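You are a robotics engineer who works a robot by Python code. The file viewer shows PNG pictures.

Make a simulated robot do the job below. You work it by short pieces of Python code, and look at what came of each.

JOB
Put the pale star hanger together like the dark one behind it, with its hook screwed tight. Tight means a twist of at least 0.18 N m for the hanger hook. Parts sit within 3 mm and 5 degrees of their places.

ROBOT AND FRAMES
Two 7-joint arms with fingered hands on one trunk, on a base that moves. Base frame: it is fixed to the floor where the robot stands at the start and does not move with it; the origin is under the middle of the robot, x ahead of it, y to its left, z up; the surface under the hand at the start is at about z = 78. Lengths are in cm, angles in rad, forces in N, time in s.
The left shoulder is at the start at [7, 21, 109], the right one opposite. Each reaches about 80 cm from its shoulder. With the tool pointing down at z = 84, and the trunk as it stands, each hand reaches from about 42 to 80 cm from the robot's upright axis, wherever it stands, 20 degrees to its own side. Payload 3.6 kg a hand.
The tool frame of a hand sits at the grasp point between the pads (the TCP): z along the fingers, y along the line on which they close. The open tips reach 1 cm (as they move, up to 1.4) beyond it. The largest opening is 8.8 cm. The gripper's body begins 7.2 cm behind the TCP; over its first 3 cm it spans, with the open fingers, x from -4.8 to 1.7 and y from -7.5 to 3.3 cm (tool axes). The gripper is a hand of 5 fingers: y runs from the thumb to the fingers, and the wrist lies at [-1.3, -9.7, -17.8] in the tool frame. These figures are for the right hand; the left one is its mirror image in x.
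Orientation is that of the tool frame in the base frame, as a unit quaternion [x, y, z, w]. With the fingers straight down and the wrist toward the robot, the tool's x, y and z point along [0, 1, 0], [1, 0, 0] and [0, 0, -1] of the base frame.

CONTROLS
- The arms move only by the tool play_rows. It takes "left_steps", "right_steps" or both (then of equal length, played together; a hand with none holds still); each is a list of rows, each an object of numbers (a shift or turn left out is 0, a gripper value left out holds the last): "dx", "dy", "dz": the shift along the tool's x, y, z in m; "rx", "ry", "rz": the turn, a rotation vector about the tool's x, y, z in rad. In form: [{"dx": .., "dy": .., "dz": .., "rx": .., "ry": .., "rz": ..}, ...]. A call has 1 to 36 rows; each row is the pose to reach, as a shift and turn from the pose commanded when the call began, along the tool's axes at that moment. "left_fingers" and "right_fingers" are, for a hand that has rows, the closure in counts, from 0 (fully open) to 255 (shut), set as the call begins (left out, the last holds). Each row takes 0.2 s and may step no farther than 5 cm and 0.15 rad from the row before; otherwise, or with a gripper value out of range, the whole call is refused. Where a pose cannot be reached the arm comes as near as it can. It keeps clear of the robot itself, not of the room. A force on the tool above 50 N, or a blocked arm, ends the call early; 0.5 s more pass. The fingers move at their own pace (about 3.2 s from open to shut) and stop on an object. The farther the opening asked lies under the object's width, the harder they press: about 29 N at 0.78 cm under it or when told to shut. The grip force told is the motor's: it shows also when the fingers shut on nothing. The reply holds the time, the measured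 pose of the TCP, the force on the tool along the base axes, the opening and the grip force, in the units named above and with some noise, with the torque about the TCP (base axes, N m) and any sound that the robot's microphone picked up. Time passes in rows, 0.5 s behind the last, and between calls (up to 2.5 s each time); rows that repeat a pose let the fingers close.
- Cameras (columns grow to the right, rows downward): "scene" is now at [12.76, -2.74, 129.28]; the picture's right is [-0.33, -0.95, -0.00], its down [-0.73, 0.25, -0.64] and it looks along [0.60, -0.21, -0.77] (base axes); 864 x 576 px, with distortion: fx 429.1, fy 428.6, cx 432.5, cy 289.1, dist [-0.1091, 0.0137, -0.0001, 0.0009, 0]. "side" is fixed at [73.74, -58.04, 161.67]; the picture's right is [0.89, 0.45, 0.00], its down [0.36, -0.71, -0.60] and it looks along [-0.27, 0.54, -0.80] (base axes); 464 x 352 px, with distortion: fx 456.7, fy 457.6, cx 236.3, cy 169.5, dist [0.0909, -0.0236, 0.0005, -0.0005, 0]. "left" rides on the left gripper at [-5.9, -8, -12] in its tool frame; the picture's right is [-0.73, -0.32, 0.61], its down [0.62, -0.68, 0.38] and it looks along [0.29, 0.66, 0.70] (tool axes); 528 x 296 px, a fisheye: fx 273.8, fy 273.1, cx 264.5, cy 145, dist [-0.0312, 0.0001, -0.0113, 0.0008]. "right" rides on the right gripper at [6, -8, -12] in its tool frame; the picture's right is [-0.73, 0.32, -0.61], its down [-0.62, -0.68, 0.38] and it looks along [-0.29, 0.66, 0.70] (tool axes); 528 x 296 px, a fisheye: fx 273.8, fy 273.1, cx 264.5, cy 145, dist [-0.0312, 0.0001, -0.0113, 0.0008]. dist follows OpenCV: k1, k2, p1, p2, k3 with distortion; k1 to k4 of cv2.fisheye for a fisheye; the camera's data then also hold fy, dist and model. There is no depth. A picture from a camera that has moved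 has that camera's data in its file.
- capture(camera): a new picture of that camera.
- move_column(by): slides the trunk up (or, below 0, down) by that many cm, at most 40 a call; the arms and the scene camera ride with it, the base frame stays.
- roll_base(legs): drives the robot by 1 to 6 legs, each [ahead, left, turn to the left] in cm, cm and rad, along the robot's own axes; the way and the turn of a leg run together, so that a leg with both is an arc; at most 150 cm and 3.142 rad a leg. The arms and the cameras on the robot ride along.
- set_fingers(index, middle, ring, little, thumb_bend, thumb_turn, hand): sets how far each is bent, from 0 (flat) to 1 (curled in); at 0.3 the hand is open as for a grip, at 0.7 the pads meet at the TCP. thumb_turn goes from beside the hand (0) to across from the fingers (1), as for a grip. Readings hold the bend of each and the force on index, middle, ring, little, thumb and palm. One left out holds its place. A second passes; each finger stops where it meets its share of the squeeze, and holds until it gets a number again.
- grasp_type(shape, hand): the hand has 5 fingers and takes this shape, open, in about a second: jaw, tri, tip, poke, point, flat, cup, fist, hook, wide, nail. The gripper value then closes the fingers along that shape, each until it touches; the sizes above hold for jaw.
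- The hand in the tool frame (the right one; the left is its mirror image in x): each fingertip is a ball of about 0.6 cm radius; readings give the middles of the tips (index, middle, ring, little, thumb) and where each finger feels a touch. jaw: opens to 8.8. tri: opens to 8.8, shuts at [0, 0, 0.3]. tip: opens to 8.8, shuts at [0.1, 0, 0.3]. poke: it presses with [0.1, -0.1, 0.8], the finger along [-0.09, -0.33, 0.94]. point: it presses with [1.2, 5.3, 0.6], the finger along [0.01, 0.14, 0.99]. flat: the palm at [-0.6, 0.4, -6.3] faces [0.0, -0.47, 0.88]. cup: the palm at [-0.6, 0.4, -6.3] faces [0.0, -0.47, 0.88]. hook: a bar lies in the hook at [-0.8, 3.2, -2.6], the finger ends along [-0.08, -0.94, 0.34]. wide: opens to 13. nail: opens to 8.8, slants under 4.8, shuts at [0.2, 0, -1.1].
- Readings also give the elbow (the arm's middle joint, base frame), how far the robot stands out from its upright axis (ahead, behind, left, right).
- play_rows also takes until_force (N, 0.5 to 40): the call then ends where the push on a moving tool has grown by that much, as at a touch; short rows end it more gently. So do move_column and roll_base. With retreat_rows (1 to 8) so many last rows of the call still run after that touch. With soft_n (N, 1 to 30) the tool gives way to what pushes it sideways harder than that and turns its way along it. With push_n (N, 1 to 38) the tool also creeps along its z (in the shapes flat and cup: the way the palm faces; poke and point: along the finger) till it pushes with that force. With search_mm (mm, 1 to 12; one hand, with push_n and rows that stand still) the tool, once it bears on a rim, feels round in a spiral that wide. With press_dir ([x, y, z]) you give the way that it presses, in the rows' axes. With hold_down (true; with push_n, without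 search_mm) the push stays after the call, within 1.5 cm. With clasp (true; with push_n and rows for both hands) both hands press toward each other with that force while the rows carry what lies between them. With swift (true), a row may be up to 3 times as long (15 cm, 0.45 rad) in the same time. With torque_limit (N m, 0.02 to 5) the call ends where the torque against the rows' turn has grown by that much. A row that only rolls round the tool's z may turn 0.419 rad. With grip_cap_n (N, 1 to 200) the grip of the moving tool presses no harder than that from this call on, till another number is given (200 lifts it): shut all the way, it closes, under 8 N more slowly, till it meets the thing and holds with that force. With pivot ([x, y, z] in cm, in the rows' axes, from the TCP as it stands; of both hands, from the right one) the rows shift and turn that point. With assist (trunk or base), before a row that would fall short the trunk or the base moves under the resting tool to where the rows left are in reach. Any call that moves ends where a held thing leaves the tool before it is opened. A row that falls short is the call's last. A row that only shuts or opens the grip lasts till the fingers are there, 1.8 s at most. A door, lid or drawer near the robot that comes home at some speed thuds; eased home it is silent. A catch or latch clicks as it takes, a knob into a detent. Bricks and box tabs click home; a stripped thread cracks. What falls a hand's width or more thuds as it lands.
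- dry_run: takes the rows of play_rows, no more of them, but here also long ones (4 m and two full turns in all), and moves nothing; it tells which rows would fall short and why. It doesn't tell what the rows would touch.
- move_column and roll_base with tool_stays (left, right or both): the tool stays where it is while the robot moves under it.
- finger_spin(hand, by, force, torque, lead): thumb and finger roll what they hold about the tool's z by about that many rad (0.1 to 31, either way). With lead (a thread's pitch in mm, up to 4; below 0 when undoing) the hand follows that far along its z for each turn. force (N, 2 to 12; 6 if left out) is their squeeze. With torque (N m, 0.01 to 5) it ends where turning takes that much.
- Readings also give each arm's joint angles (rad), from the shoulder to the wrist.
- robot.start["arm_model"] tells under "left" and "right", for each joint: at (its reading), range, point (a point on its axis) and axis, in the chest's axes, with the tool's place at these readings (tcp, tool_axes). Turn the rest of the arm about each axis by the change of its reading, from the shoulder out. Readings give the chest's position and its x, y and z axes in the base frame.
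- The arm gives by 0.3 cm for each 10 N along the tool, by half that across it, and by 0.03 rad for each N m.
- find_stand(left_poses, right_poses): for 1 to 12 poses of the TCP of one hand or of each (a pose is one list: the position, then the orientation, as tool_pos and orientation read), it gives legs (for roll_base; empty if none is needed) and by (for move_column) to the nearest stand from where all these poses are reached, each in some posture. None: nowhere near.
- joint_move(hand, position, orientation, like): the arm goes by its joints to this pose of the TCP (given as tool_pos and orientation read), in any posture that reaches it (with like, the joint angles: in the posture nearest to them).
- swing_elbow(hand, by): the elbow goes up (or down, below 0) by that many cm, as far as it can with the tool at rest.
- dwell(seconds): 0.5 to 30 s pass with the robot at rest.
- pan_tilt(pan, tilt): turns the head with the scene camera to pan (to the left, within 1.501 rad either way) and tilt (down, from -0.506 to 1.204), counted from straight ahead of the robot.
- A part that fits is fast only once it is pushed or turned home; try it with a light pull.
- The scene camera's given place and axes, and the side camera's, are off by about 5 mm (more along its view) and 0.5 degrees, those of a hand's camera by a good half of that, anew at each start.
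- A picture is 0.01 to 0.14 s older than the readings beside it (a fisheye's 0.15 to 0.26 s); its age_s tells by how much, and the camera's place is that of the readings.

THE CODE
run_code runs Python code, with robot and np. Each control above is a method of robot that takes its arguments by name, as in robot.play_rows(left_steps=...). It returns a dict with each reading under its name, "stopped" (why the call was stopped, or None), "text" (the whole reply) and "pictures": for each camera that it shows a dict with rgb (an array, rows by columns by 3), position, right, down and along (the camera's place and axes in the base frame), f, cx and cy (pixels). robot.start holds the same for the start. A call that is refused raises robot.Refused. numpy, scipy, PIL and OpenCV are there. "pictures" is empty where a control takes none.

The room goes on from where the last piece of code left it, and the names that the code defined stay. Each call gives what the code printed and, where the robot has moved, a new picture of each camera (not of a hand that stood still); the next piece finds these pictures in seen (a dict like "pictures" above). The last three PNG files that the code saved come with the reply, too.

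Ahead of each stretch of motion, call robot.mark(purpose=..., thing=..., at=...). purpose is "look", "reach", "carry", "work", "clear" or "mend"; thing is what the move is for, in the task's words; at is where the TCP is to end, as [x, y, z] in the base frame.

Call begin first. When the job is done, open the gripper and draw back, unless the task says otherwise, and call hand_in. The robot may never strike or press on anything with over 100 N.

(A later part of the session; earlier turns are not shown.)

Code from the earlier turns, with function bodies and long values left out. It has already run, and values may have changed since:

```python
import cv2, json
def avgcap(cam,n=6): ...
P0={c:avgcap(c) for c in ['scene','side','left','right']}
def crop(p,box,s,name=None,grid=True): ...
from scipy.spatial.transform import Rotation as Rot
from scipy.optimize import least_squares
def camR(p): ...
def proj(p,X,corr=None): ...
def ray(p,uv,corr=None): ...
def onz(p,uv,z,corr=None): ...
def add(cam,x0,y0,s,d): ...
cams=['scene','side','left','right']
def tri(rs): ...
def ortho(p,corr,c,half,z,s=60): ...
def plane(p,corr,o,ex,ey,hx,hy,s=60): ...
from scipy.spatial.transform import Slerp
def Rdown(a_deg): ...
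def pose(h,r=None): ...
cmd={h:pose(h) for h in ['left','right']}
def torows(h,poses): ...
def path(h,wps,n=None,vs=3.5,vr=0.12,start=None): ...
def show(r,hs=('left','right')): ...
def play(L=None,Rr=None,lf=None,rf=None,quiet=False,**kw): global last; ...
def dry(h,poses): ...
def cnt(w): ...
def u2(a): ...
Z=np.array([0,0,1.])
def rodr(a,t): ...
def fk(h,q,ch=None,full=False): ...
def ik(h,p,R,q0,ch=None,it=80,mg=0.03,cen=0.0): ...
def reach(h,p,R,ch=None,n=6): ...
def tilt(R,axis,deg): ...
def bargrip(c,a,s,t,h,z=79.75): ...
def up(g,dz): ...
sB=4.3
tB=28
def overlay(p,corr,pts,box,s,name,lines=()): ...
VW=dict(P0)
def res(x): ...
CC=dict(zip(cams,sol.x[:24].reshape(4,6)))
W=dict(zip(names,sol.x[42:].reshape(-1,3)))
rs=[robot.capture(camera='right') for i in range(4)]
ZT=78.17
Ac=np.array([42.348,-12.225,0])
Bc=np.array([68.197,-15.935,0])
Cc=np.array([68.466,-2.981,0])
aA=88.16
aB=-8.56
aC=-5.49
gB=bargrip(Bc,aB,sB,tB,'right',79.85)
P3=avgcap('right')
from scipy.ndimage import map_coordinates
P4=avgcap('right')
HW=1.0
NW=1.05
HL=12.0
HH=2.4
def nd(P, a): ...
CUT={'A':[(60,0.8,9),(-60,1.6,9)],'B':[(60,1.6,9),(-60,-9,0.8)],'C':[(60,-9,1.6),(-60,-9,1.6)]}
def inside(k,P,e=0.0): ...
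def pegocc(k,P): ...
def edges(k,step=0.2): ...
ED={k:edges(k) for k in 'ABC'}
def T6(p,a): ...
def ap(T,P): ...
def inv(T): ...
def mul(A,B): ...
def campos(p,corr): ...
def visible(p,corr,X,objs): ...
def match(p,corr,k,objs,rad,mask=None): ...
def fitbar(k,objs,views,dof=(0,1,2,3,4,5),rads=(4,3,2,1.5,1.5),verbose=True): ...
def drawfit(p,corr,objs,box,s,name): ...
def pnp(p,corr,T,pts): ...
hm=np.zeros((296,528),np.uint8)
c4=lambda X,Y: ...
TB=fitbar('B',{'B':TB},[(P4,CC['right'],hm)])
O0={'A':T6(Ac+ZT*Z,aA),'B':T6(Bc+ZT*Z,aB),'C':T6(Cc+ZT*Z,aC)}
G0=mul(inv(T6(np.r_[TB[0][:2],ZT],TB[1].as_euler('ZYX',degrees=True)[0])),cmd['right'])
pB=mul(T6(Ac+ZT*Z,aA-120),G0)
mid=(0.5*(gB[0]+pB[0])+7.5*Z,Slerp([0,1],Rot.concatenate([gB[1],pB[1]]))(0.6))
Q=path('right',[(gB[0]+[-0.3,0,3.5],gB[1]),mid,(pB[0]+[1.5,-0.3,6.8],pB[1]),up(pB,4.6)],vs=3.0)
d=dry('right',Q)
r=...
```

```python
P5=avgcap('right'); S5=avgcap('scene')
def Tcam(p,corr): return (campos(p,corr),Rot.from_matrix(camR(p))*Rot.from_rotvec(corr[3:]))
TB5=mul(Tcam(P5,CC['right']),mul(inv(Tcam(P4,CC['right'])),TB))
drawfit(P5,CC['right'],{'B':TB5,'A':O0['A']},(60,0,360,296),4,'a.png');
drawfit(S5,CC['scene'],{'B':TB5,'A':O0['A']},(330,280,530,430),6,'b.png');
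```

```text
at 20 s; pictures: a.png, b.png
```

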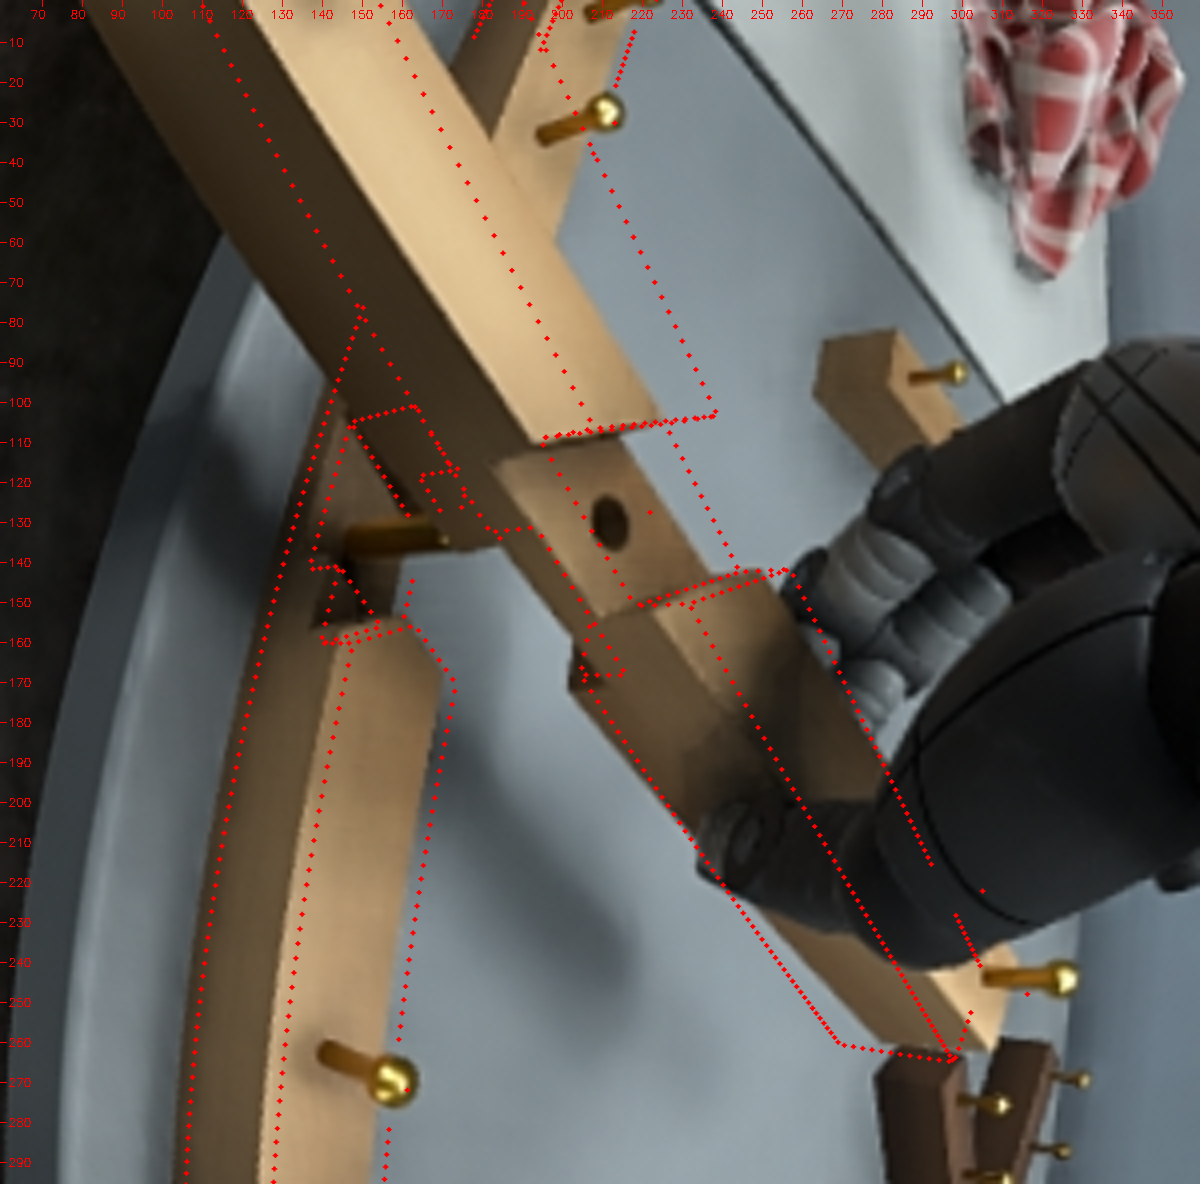

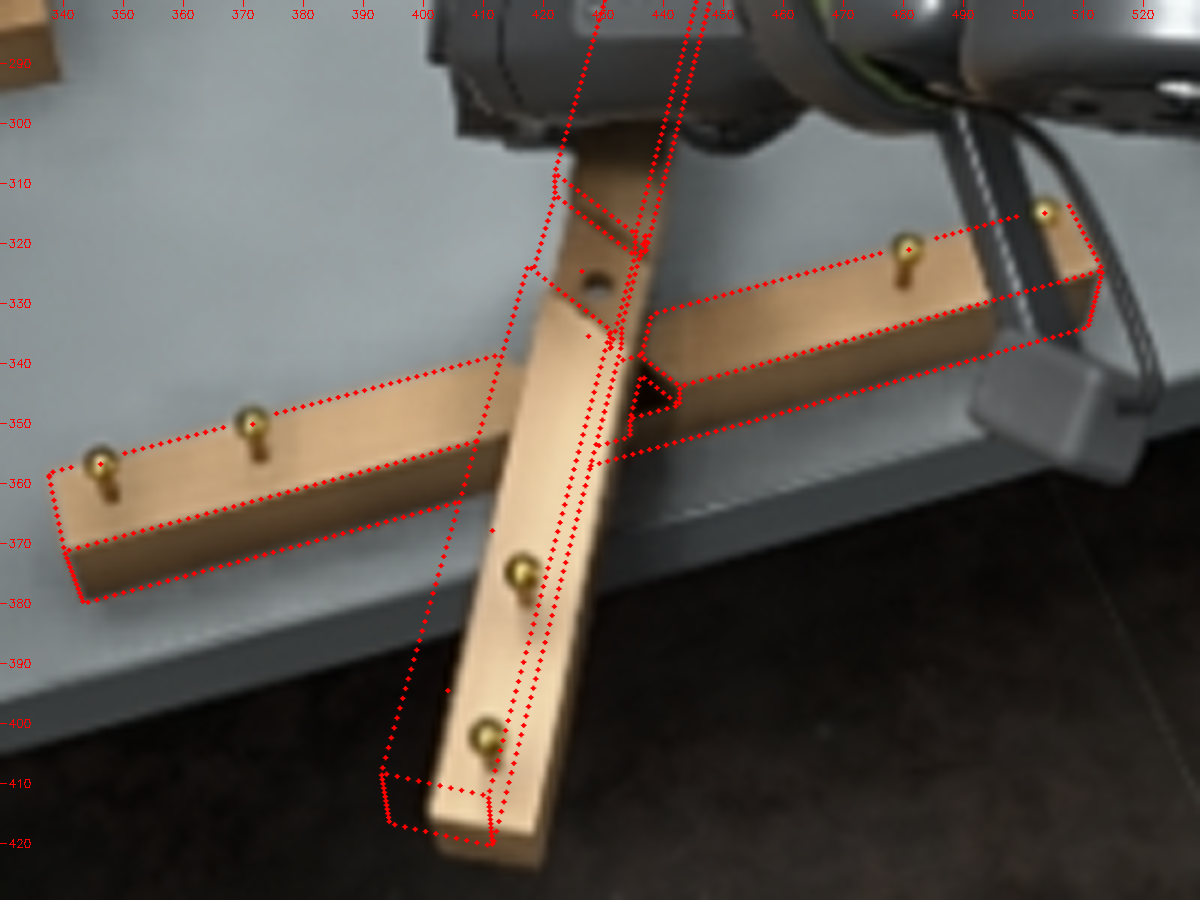

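```python
cb=lambda X,Y:(60+X/4-.5,Y/4-.5)
TB5=pnp(P5,CC['right'],TB5,[((-1.79,-1,2.4),cb(535,445)),((-.635,1,2.4),cb(661,422)),((1.79,1,2.4),cb(761,567)),((-1.79,-1,1.6),cb(492,465)),((.635,-1,1.6),cb(603,619)),((1.79,-1,0),cb(568,689)),((0,0,1.6),cb(610,523)),((12,-1,2.4),cb(991,1052)),((10.79,0,3.83),cb(1060,978))])
TA5=pnp(P5,CC['right'],O0['A'],[((7.49,0,3.83),cb(606,111)),((-7.49,0,3.83),cb(393,1080)),((-1.79,1,2.4),cb(339,627)),((-1.79,-1,2.4),cb(443,672)),((0,0,.8),cb(350,543)),((1.79,1,0.8),cb(341,406))])
O5={'A':TA5,'B':TB5}
O5['B']=fitbar('B',O5,[(P5,CC['right'],hm)],rads=(3,2,1.5,1.5))
O5['A']=fitbar('A',O5,[(P5,CC['right'],hm)],rads=(3,2,1.5,1.5))
def rel(O,k):
    T=mul(inv(O['A']),O[k]); print('rel',k,T[0],T[1].as_euler('ZYX',degrees=True)); return T
rel(O5,'B')
drawfit(P5,CC['right'],O5,(60,0,360,296),4,'a.png');
OS={'A':O0['A'],'B':mul(O0['A'],mul(inv(O5['A']),O5['B']))}
drawfit(S5,CC['scene'],OS,(330,280,530,430),6,'b.png');
D5=avgcap('side');drawfit(D5,CC['side'],OS,(150,140,260,260),8,'c.png');
P6=avgcap('right'); O6=dict(O5)
O6['B']=fitbar('B',O6,[(P6,CC['right'],hm)],rads=(3,2,1.5,1.5))
```

```text
pnp rms 0.55
pnp rms 0.46
B fit [ 42.404 -12.318  82.456] ypr [-29.885  -6.238  -0.014] n [275] med 0.23
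A fit [ 42.184 -12.105  78.064] ypr [87.966  0.209 -0.065] n [242] med 0.09
rel B [-0.22  -0.232  4.391] [-117.868   -6.082    0.141]
B fit [ 42.403 -12.318  82.456] ypr [-29.883  -6.234  -0.009] n [275] med 0.23
at 20 s; pictures: a.png, b.png, c.png
```

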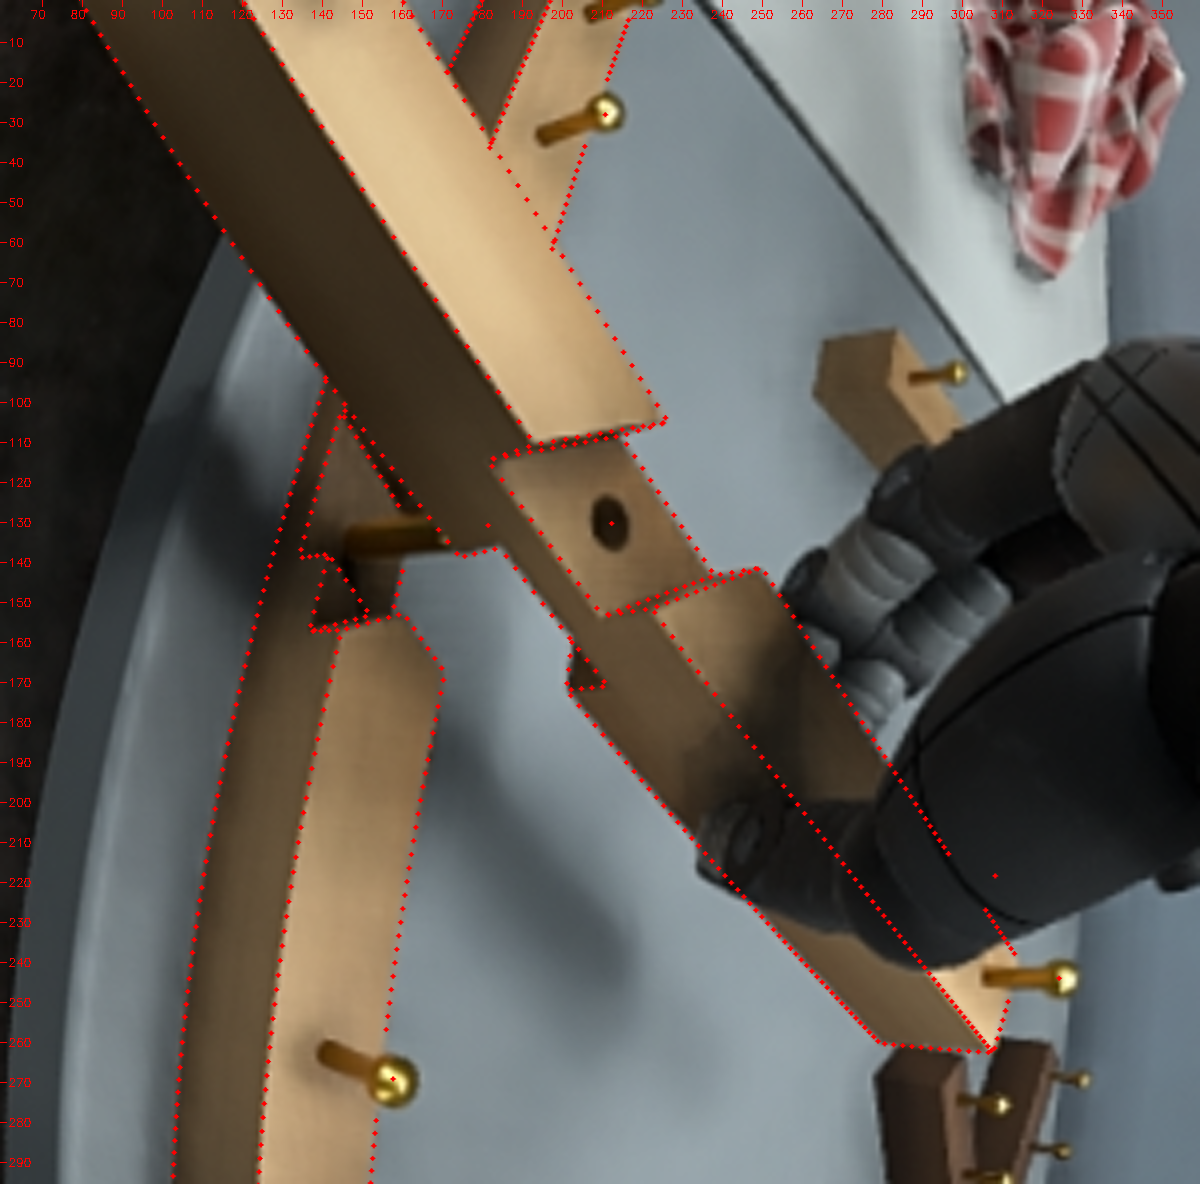

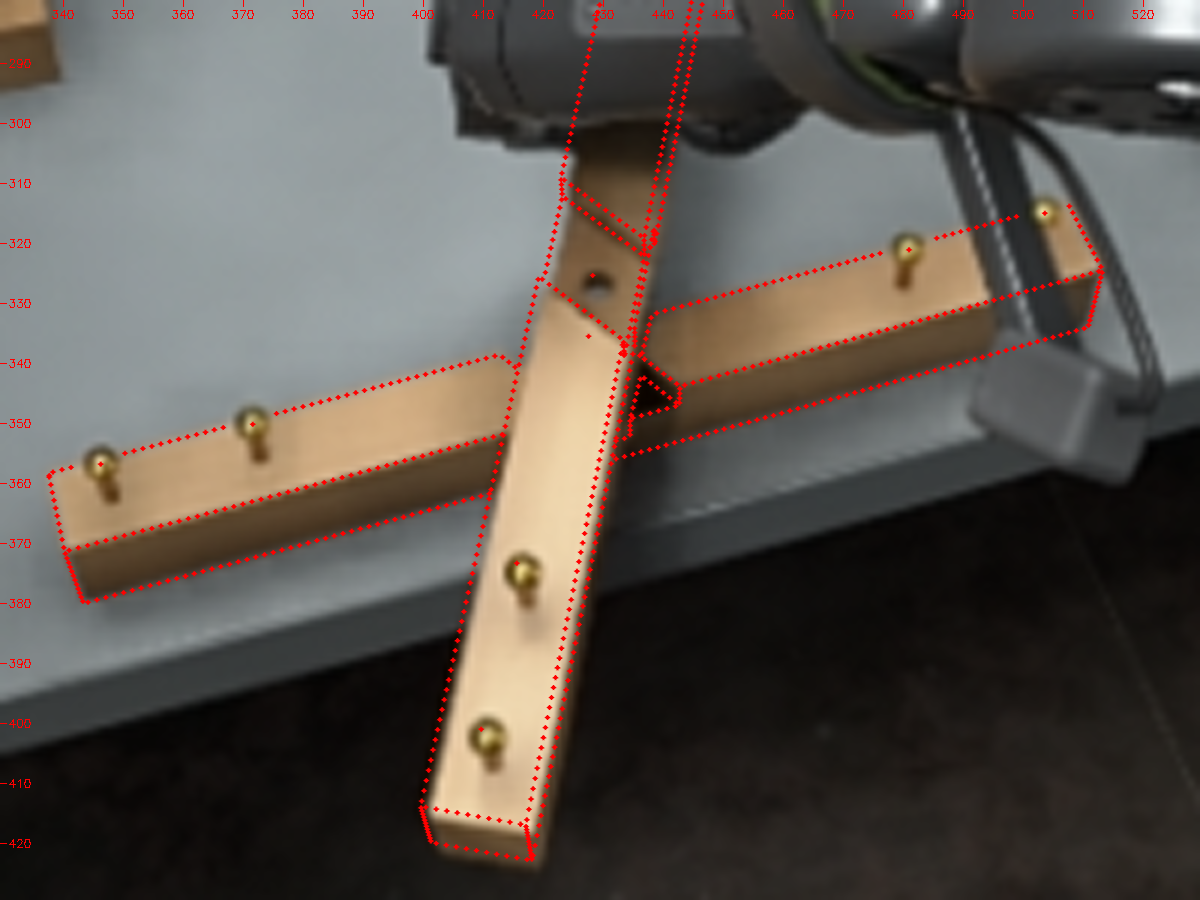

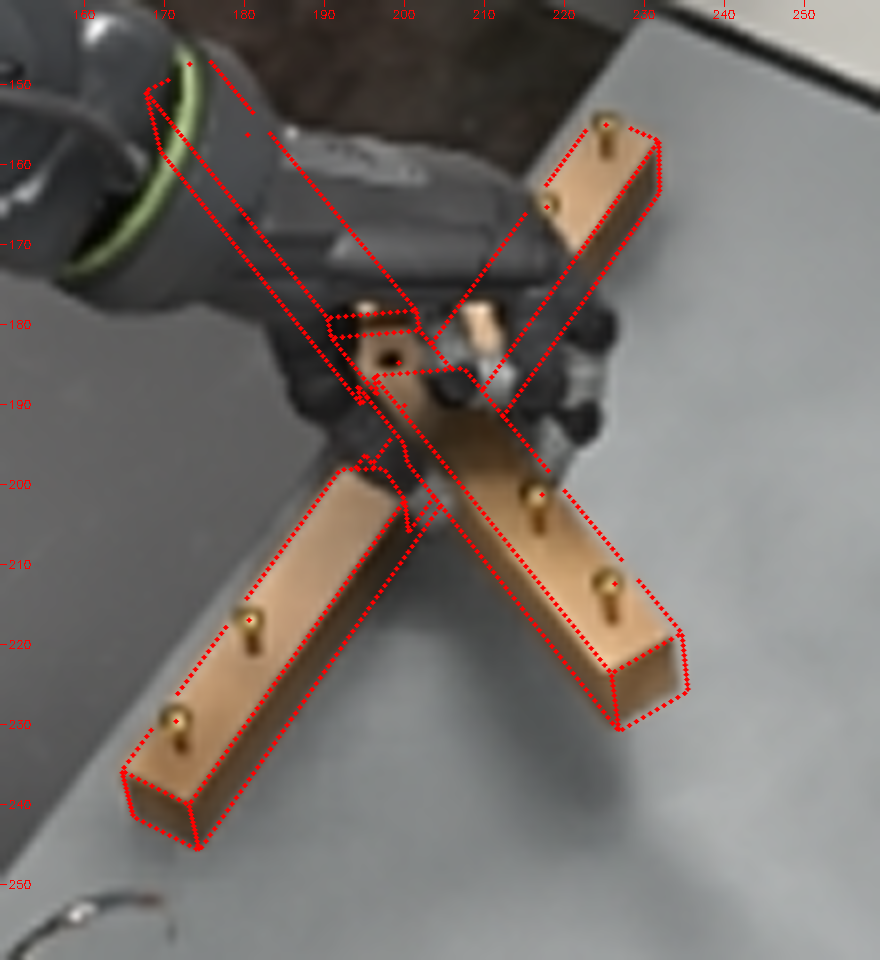

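```python
PG={'1':(-10.79,0,3.83),'2':(-7.49,0,3.83),'3':(7.49,0,3.83),'4':(10.79,0,3.83)}
def mp(n):
    if n[1]=='h': return np.array((0,0,1.6 if n[0]=='B' else 2.4))
    return np.array(PG[n[1]])*([-1,1,1] if n[0]=='A' else 1)
def px(x0,y0,s,d): return {k:np.array([x0+X/s-.5,y0+Y/s-.5]) for k,(X,Y) in d.items()}
def joint(objs,free,views,rads=(2,1.5,1.2),scale=True,we=0.25):
    # views: dict(p,corr,mask,pts,sig)
    objs=dict(objs); cors=[v['corr'].copy() for v in views]; sc=np.zeros(2)
    for rad in rads:
        M=[{k:match(v['p'],c,k,objs,min(rad,v.get('rad',9)),v.get('mask')) for k in objs} for v,c in zip(views,cors)]
        def un(x):
            o=dict(objs)
            for i,k in enumerate(free): d=x[6*i:6*i+6]; o[k]=(objs[k][0]+d[:3],Rot.from_rotvec(d[3:])*objs[k][1])
            j=6*len(free); return o,[c+x[j+6*i:j+6*i+6] for i,c in enumerate(cors)],x[-2:]
        def f(x):
            o,cs,s=un(x); r=[s/(0.02 if scale else 1e-4)]
            for v,c,m in zip(views,cs,M):
                r.append((c-v['corr'])/v['sig'])
                for k,(P,uv,n) in m.items():
                    if len(P): r.append(((proj(v['p'],ap(o[k],(P-[0,0,2.4])*[1,1+s[0],1+s[1]]+[0,0,2.4]),c)-uv)*n).sum(1)/0.25*we)
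                for n_,uv in v['pts'].items():
                    X=ap(o[n_[0]],mp(n_)) if n_[0] in o else W[n_]
                    r.append((proj(v['p'],X,c)[0]-uv)/0.2)
            return np.concatenate(r)
        s=least_squares(f,np.r_[np.zeros(6*len(free)+6*len(views)),sc],loss='soft_l1',f_scale=0.7); objs,cors,sc=un(s.x)
    print('scale',sc)
    for v,c in zip(views,cors):
        print('dcorr',c-v['corr'],{n_:list(np.round(proj(v['p'],ap(objs[n_[0]],mp(n_)) if n_[0] in objs else W[n_],c)[0]-uv,1).tolist()) for n_,uv in v['pts'].items()})
    return objs,cors
sH=np.array([.1,.1,.1,.004,.004,.004]); sS=np.array([.05,.05,.05,.001,.001,.001]); sD=np.array([.02,.02,.02,.0004,.0004,.0004])
vs=[dict(p=P5,corr=CC['right'],mask=hm,sig=sH,pts=px(60,0,4,dict(Bh=(610,523),B4=(1060,978),A2=(606,111),A3=(393,1080),C1=(957,372),SW1=(1001,1104),W1=(1083,1079),W2=(1063,1150)))),
    dict(p=S5,corr=CC['scene'],sig=sS,rad=1.5,pts=px(330,280,6,dict(A1=(101,465),A2=(252,424),A3=(908,249),A4=(1046,212),Bh=(597,283),B2=(523,571),B1=(487,736)))),
    dict(p=D5,corr=CC['side'],sig=sD,rad=1.2,pts=px(150,140,8,dict(A1=(606,126),A3=(248,621),A4=(176,720),Bh=(390,358),B3=(537,494),B4=(609,583))))]
O5,cs=joint({'A':O0['A'],'B':O5['B']},['B'],vs,rads=(3,2,1.5,1.2)); rel(O5,'B'); print(O5['B'][0])
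O5p,_=joint(O5,['B'],vs,rads=(2,),we=0.02); rel(O5p,'B')
im=drawfit(P5,cs[0],O5,(110,70,270,190),8,'a.png');
```

```text
scale [-0.015 -0.005]
dcorr [ 0.067  0.157  0.099 -0.001  0.004 -0.001] {'Bh': [-0.1, -0.5], 'B4': [-0.0, 0.9], 'A2': [0.1, -0.1], 'A3': [0.1, 0.0], 'C1': [-0.0, 0.3], 'SW1': [-0.4, 0.0], 'W1': [-0.0, 0.0], 'W2': [0.1, 0.1]}
dcorr [-0.014 -0.054  0.003 -0.     0.     0.   ] {'A1': [-0.1, -0.0], 'A2': [0.1, 0.2], 'A3': [0.2, 0.2], 'A4': [-0.2, 0.3], 'Bh': [0.1, -0.5], 'B2': [0.2, -0.2], 'B1': [0.4, 0.1]}
dcorr [ 0.004 -0.009 -0.     0.     0.    -0.   ] {'A1': [-0.1, 0.1], 'A3': [0.0, 0.1], 'A4': [-0.1, 0.3], 'Bh': [0.1, 0.4], 'B3': [-0.5, -0.1], 'B4': [-0.4, -0.1]}
rel B [-0.249 -0.069  4.478] [-117.773   -6.063    1.003]
[ 42.409 -12.476  82.648]
scale [-0.005 -0.005]
dcorr [ 0.08   0.142  0.092 -0.002  0.003 -0.001] {'Bh': [-0.2, -0.1], 'B4': [-0.0, 0.1], 'A2': [0.1, 0.0], 'A3': [0.1, 0.1], 'C1': [0.0, 0.2], 'SW1': [-0.3, -0.1], 'W1': [0.0, -0.1], 'W2': [0.1, 0.0]}
dcorr [ 0.002 -0.023  0.019  0.    -0.     0.   ] {'A1': [-0.1, -0.0], 'A2': [0.1, 0.2], 'A3': [0.1, 0.2], 'A4': [-0.2, 0.3], 'Bh': [0.0, -0.6], 'B2': [-0.1, -0.4], 'B1': [0.1, -0.1]}
dcorr [ 0.001 -0.006  0.     0.     0.    -0.   ] {'A1': [-0.1, -0.1], 'A3': [0.1, -0.0], 'A4': [-0.1, 0.2], 'Bh': [0.2, 0.3], 'B3': [-0.1, -0.3], 'B4': [0.0, -0.3]}
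rel B [-0.284 -0.063  4.472] [-117.629   -6.023   -0.247]
at 20 s; pictures: a.png
```

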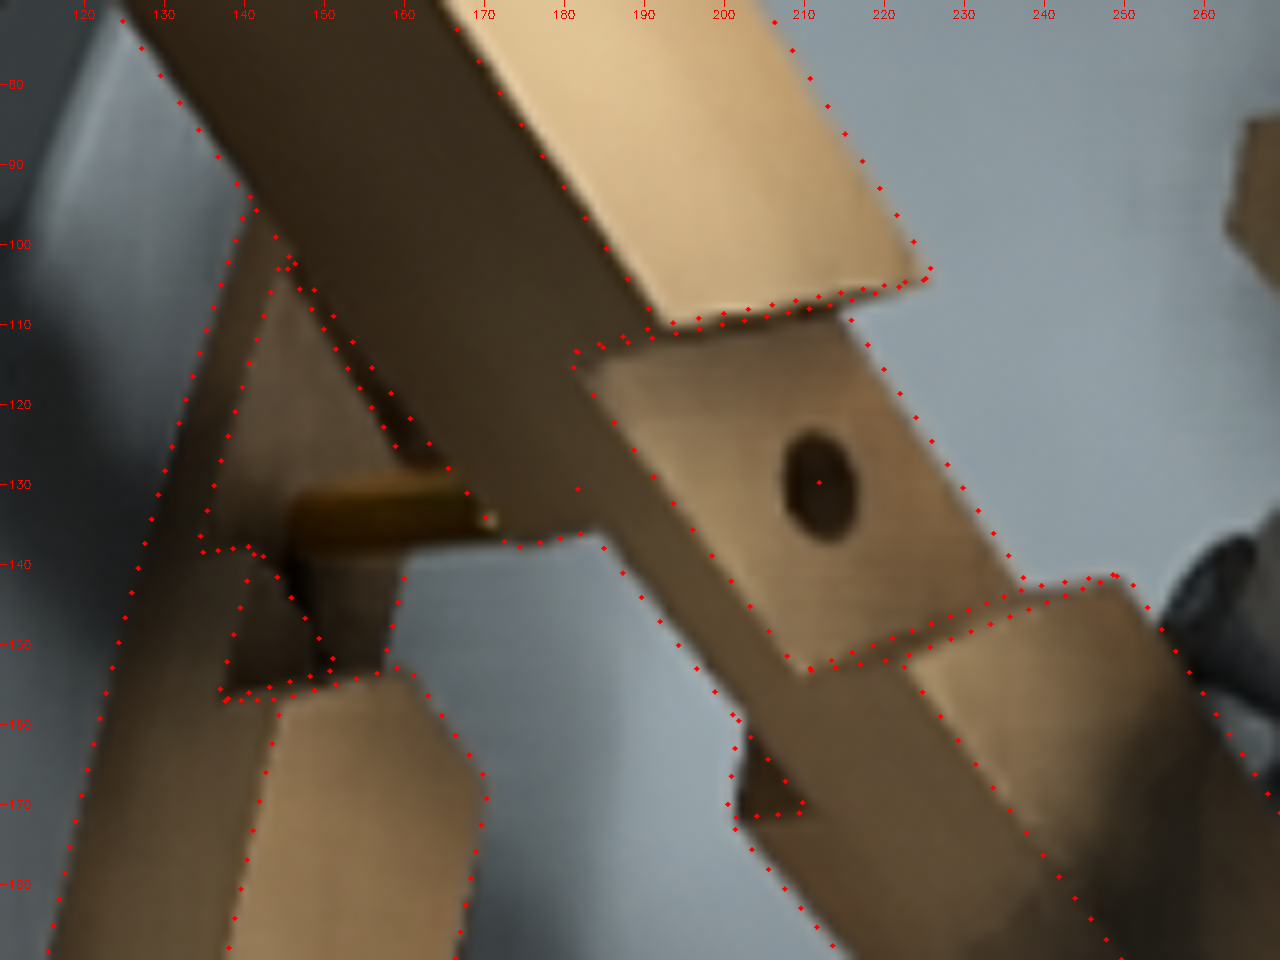

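```python
def avgT(A,B): return ((A[0]+B[0])/2,Slerp([0,1],Rot.concatenate([A[1],B[1]]))(0.5))
Tn=avgT(O5['B'],O5p['B'])
G=mul(inv(Tn),cmd['right'])
Tgoal=T6(Ac+(ZT+3.45)*Z,aA-120)
r=play(Rr=path('right',[mul(Tgoal,G)],n=4)); print(cmd['right'][0],r['right_fingertips'])
```

```text
t 21.3 stopped None
right [ 45.88 -14.59  83.08] yaw 58.89 z [ 0.32  -0.197 -0.927] F [0.8, -0.1, -0.9] M [-0.01, -0.03, 0.0] w 1.44 g 19.9 ff [8.4, 10.0, 0.1, 0.0, 18.2, 0.0]
  > right joints allow a turn about the tool's z of: [0.698, -3.84]
[ 45.927 -14.504  82.986] [[0.7, 1.44, 0.25], [-0.61, 1.39, 0.26], [-2.12, -0.41, -5.51], [-3.17, -0.49, -5.9], [0.13, -1.32, 0.18]]
at 21 s; pictures: scene, right, side
```

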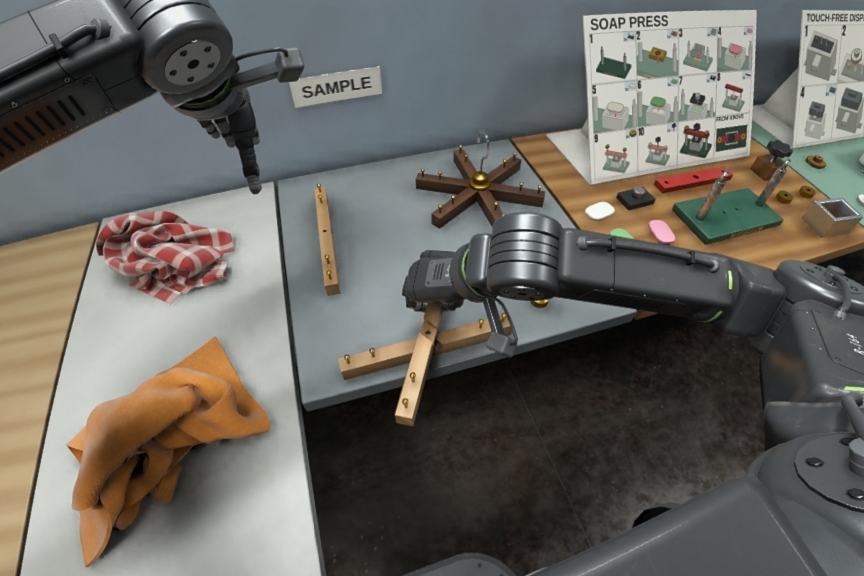

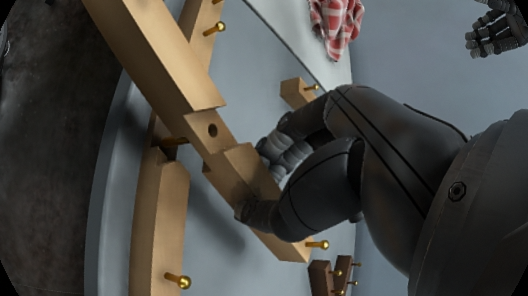

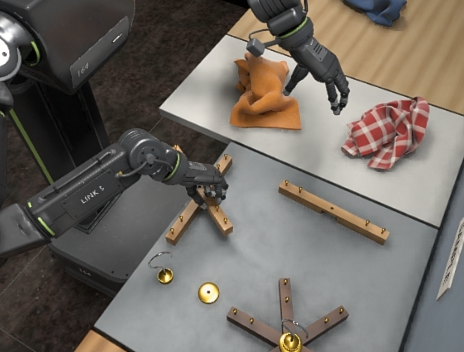

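```python
P6=avgcap('right'); S6=avgcap('scene'); D6=avgcap('side')
O6={'A':O0['A'],'B':Tgoal}
drawfit(P6,cs[0],O6,(60,0,360,296),4,'a.png');drawfit(S6,cs[1],O6,(330,280,530,430),6,'b.png');drawfit(D6,cs[2],O6,(150,140,260,260),8,'c.png');
```

```text
at 21 s; pictures: a.png, b.png, c.png
```

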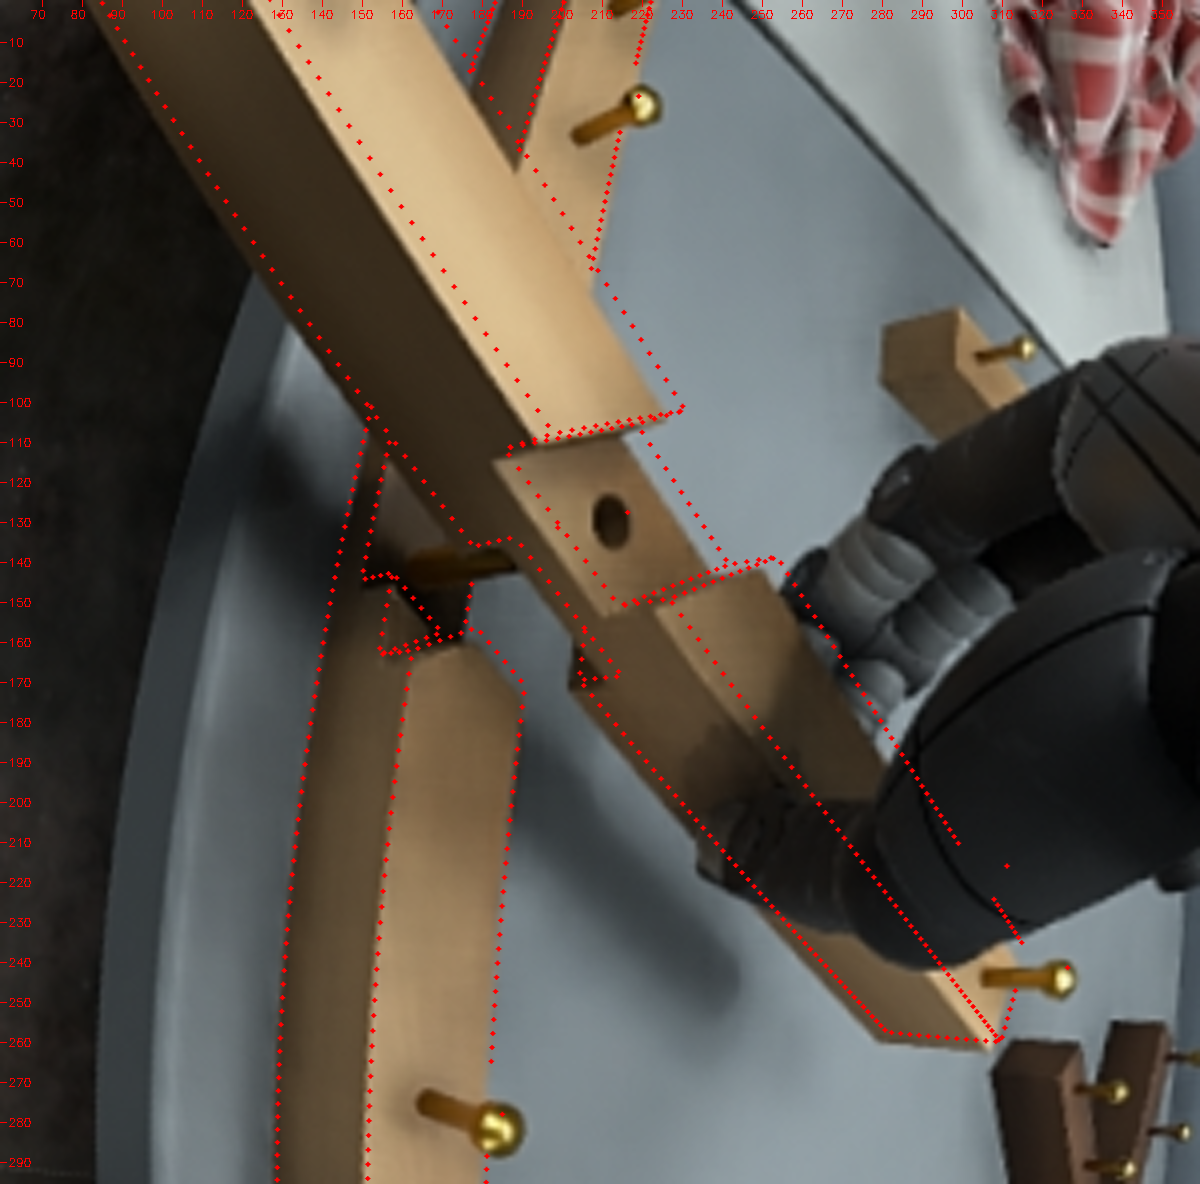

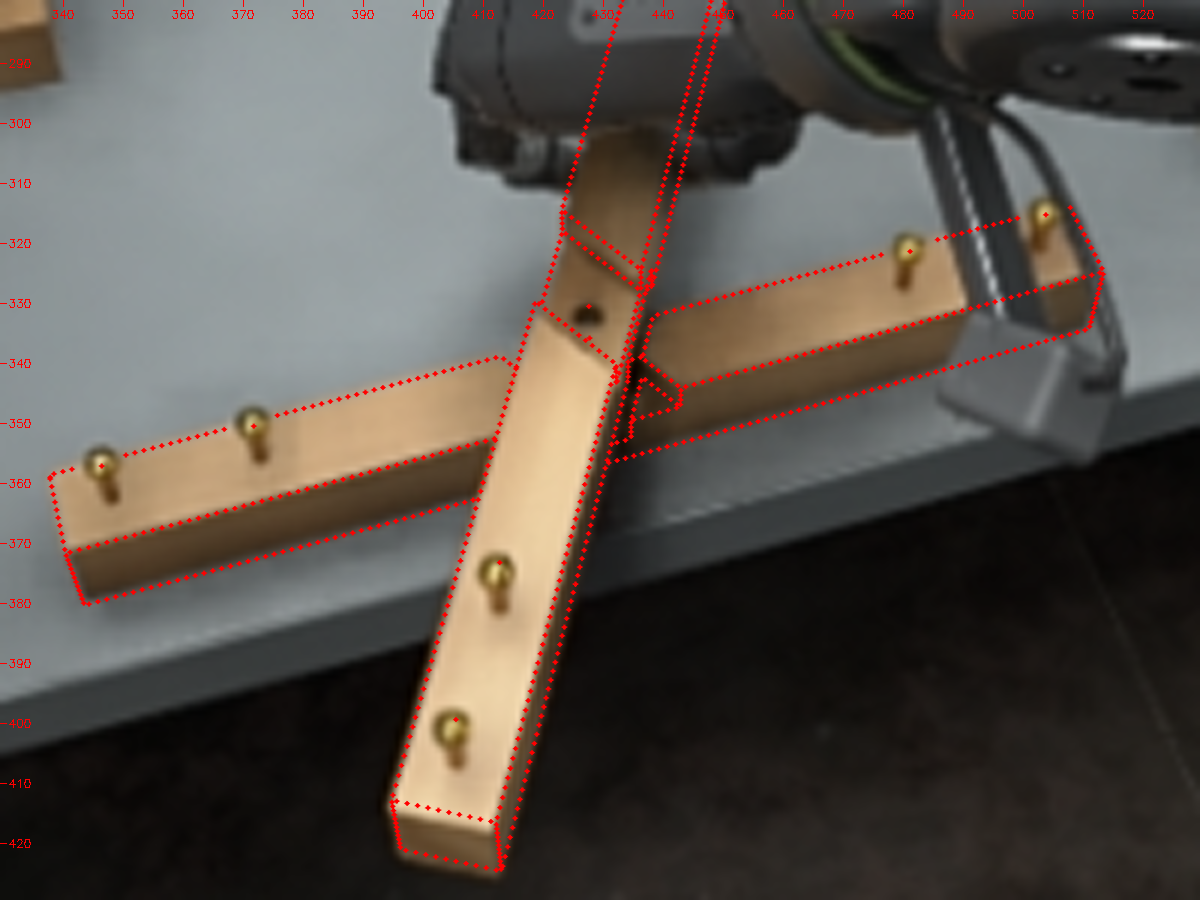

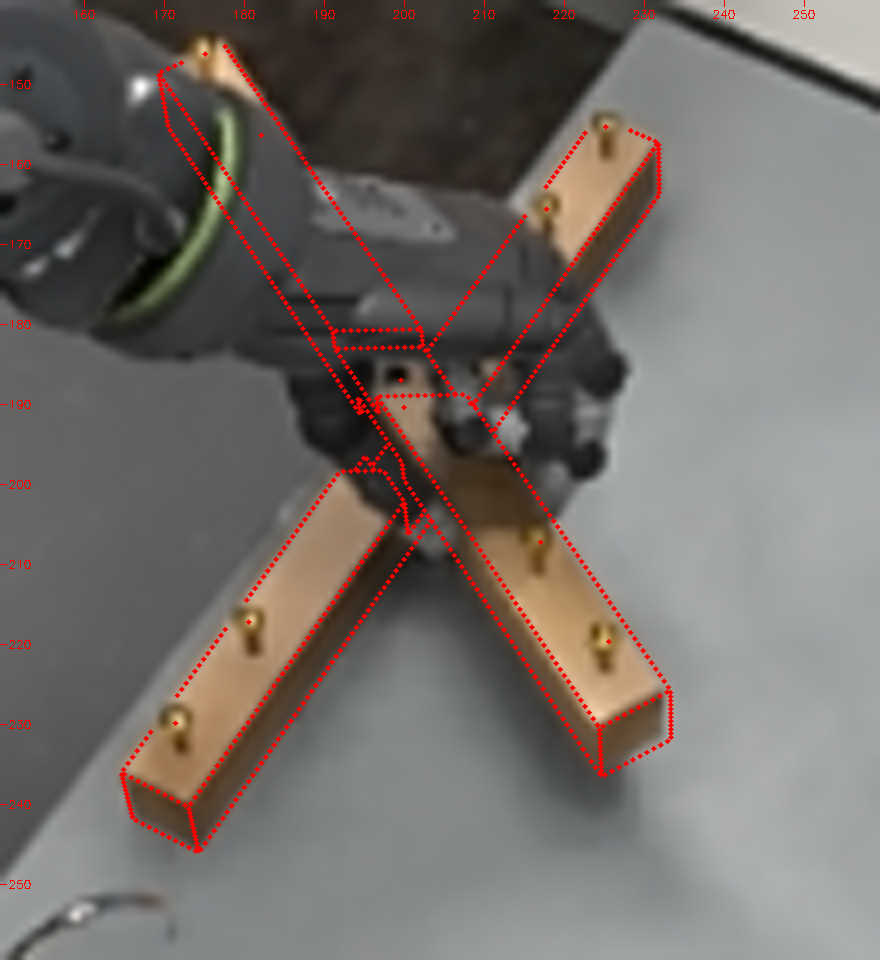

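```python
vs=[dict(p=P6,corr=CC['right'],mask=hm,sig=sH,pts=px(60,0,4,dict(Bh=(611,522),B4=(1059,979),A2=(641,105),A3=(497,1129),C1=(1024,349),SW1=(1117,1092),W2=(1183,1132),SW2=(1127,1168)))),
    dict(p=S6,corr=CC['scene'],sig=sS,rad=1.5,pts=px(330,280,6,dict(A1=(101,465),A2=(252,424),A3=(908,249),A4=(1046,212),Bh=(588,315),B2=(496,571),B1=(452,727)))),
    dict(p=D6,corr=CC['side'],sig=sD,rad=1.2,pts=px(150,140,8,dict(A1=(606,126),A2=(546,207),A3=(248,621),A4=(176,720),Bh=(397,375),B3=(536,538),B4=(603,637),B1=(203,50))))]
O6p,c6=joint(O6,['B'],vs,rads=(2,),we=0.001); rel(O6p,'B')
for v,c in zip(vs,c6): v['corr']=c
O6,c6=joint(O6p,['B'],vs,rads=(2,1.5),we=0.15); rel(O6,'B'); print(O6['B'][0]-Ac)
```

```text
scale [-0. -0.]
dcorr [ 0.1   -0.036  0.176  0.001  0.002 -0.009] {'Bh': [0.1, -0.0], 'B4': [-0.1, 0.1], 'A2': [-0.0, 0.0], 'A3': [0.0, 0.0], 'C1': [-0.0, -0.0], 'SW1': [0.4, -0.0], 'W2': [0.1, 0.1], 'SW2': [-0.2, -0.0]}
dcorr [ 0.005  0.005 -0.005 -0.     0.     0.   ] {'A1': [-0.1, -0.2], 'A2': [0.1, 0.0], 'A3': [0.1, 0.0], 'A4': [-0.3, 0.1], 'Bh': [0.1, -0.3], 'B2': [-0.0, -0.0], 'B1': [-0.0, 0.2]}
dcorr [ 0.001 -0.003  0.     0.     0.    -0.   ] {'A1': [-0.1, -0.1], 'A2': [0.0, 0.0], 'A3': [0.1, -0.1], 'A4': [-0.1, 0.2], 'Bh': [-0.1, 0.2], 'B3': [0.1, -0.1], 'B4': [0.1, -0.1], 'B1': [-0.0, 0.1]}
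rel B [-0.005  0.196  3.361] [-120.085   -0.163   -1.465]
scale [-0.002 -0.018]
dcorr [ 0.002 -0.007 -0.009 -0.    -0.    -0.   ] {'Bh': [0.2, -0.1], 'B4': [-0.3, 0.1], 'A2': [0.1, 0.1], 'A3': [0.1, -0.1], 'C1': [0.0, -0.0], 'SW1': [0.4, -0.1], 'W2': [0.1, 0.0], 'SW2': [-0.2, -0.1]}
dcorr [ 0.002  0.001 -0.003  0.    -0.     0.   ] {'A1': [-0.0, -0.1], 'A2': [0.2, 0.1], 'A3': [0.2, 0.1], 'A4': [-0.2, 0.2], 'Bh': [0.0, -0.2], 'B2': [0.1, 0.1], 'B1': [0.1, 0.4]}
dcorr [ 0.002 -0.001  0.     0.     0.    -0.   ] {'A1': [-0.1, -0.1], 'A2': [0.0, 0.0], 'A3': [0.0, -0.1], 'A4': [-0.1, 0.2], 'Bh': [-0.0, 0.3], 'B3': [0.0, -0.0], 'B4': [0.1, -0.0], 'B1': [0.0, 0.2]}
rel B [0.027 0.164 3.337] [-120.1     -0.229   -0.805]
[-0.163  0.032 81.507]
at 21 s; pictures: none, as the robot has not moved
```

```python
Tn=avgT(O6['B'],O6p['B']); G=mul(inv(Tn),cmd['right']); BinCam=mul(inv(Tcam(P6,c6[0])),Tn)
Q=[mul(T6(Ac+(ZT+z)*Z,aA-120),G) for z in (3.33,3.25,3.05,2.85,2.65)]
r=play(Rr=Q,until_force=3); print(cmd['right'][0])
```

```text
t 22.9 stopped None
right [ 46.05 -14.48  82.22] yaw 58.87 z [ 0.323 -0.178 -0.929] F [0.1, -0.9, -0.4] M [0.01, -0.02, 0.03] w 1.45 g 19.6 ff [9.1, 9.5, 0.1, 0.0, 18.8, 0.0]
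  > right joints allow a turn about the tool's z of: [0.698, -3.84]
[ 46.099 -14.542  82.273]
at 23 s; pictures: scene, right, side
```

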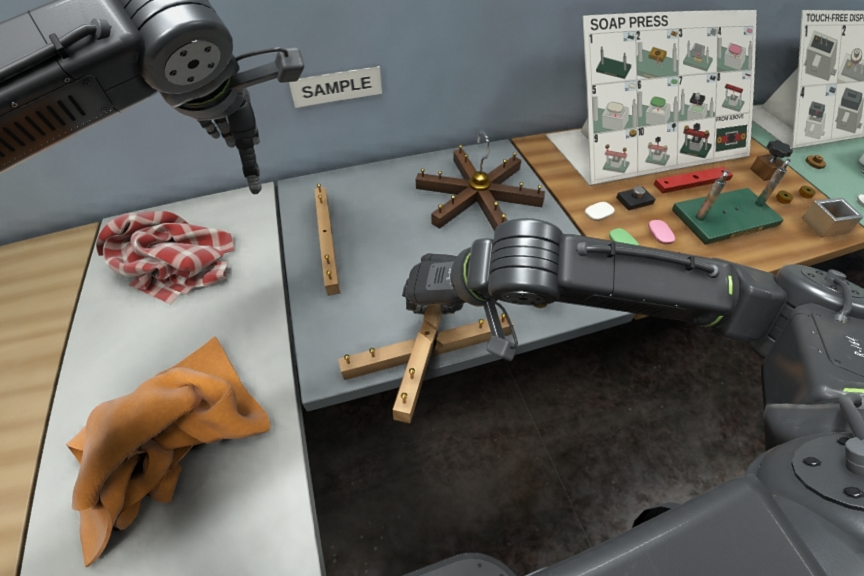

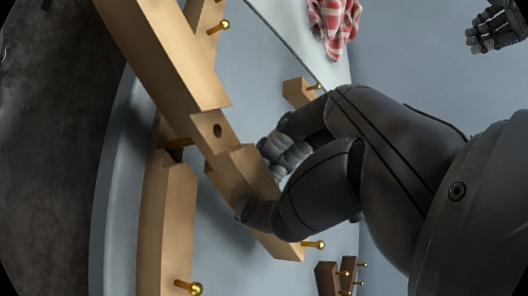

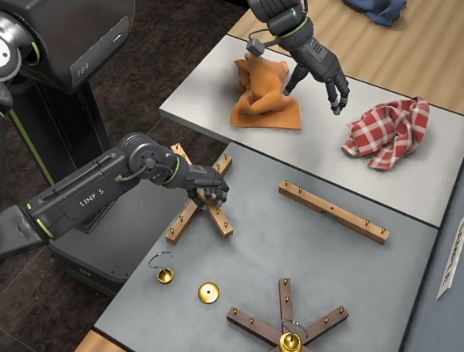

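```python
P7=avgcap('right'); S7=avgcap('scene'); D7=avgcap('side')
O7={'A':O0['A'],'B':mul(Tcam(P7,c6[0]),BinCam)}
drawfit(P7,c6[0],O7,(60,0,360,296),4,'a.png');drawfit(S7,c6[1],O7,(330,280,530,430),6,'b.png');drawfit(D7,c6[2],O7,(150,140,260,260),8,'c.png');rel(O7,'B');
```

```text
rel B [0.178 0.05  2.641] [-120.062    0.205   -0.096]
at 23 s; pictures: a.png, b.png, c.png
```

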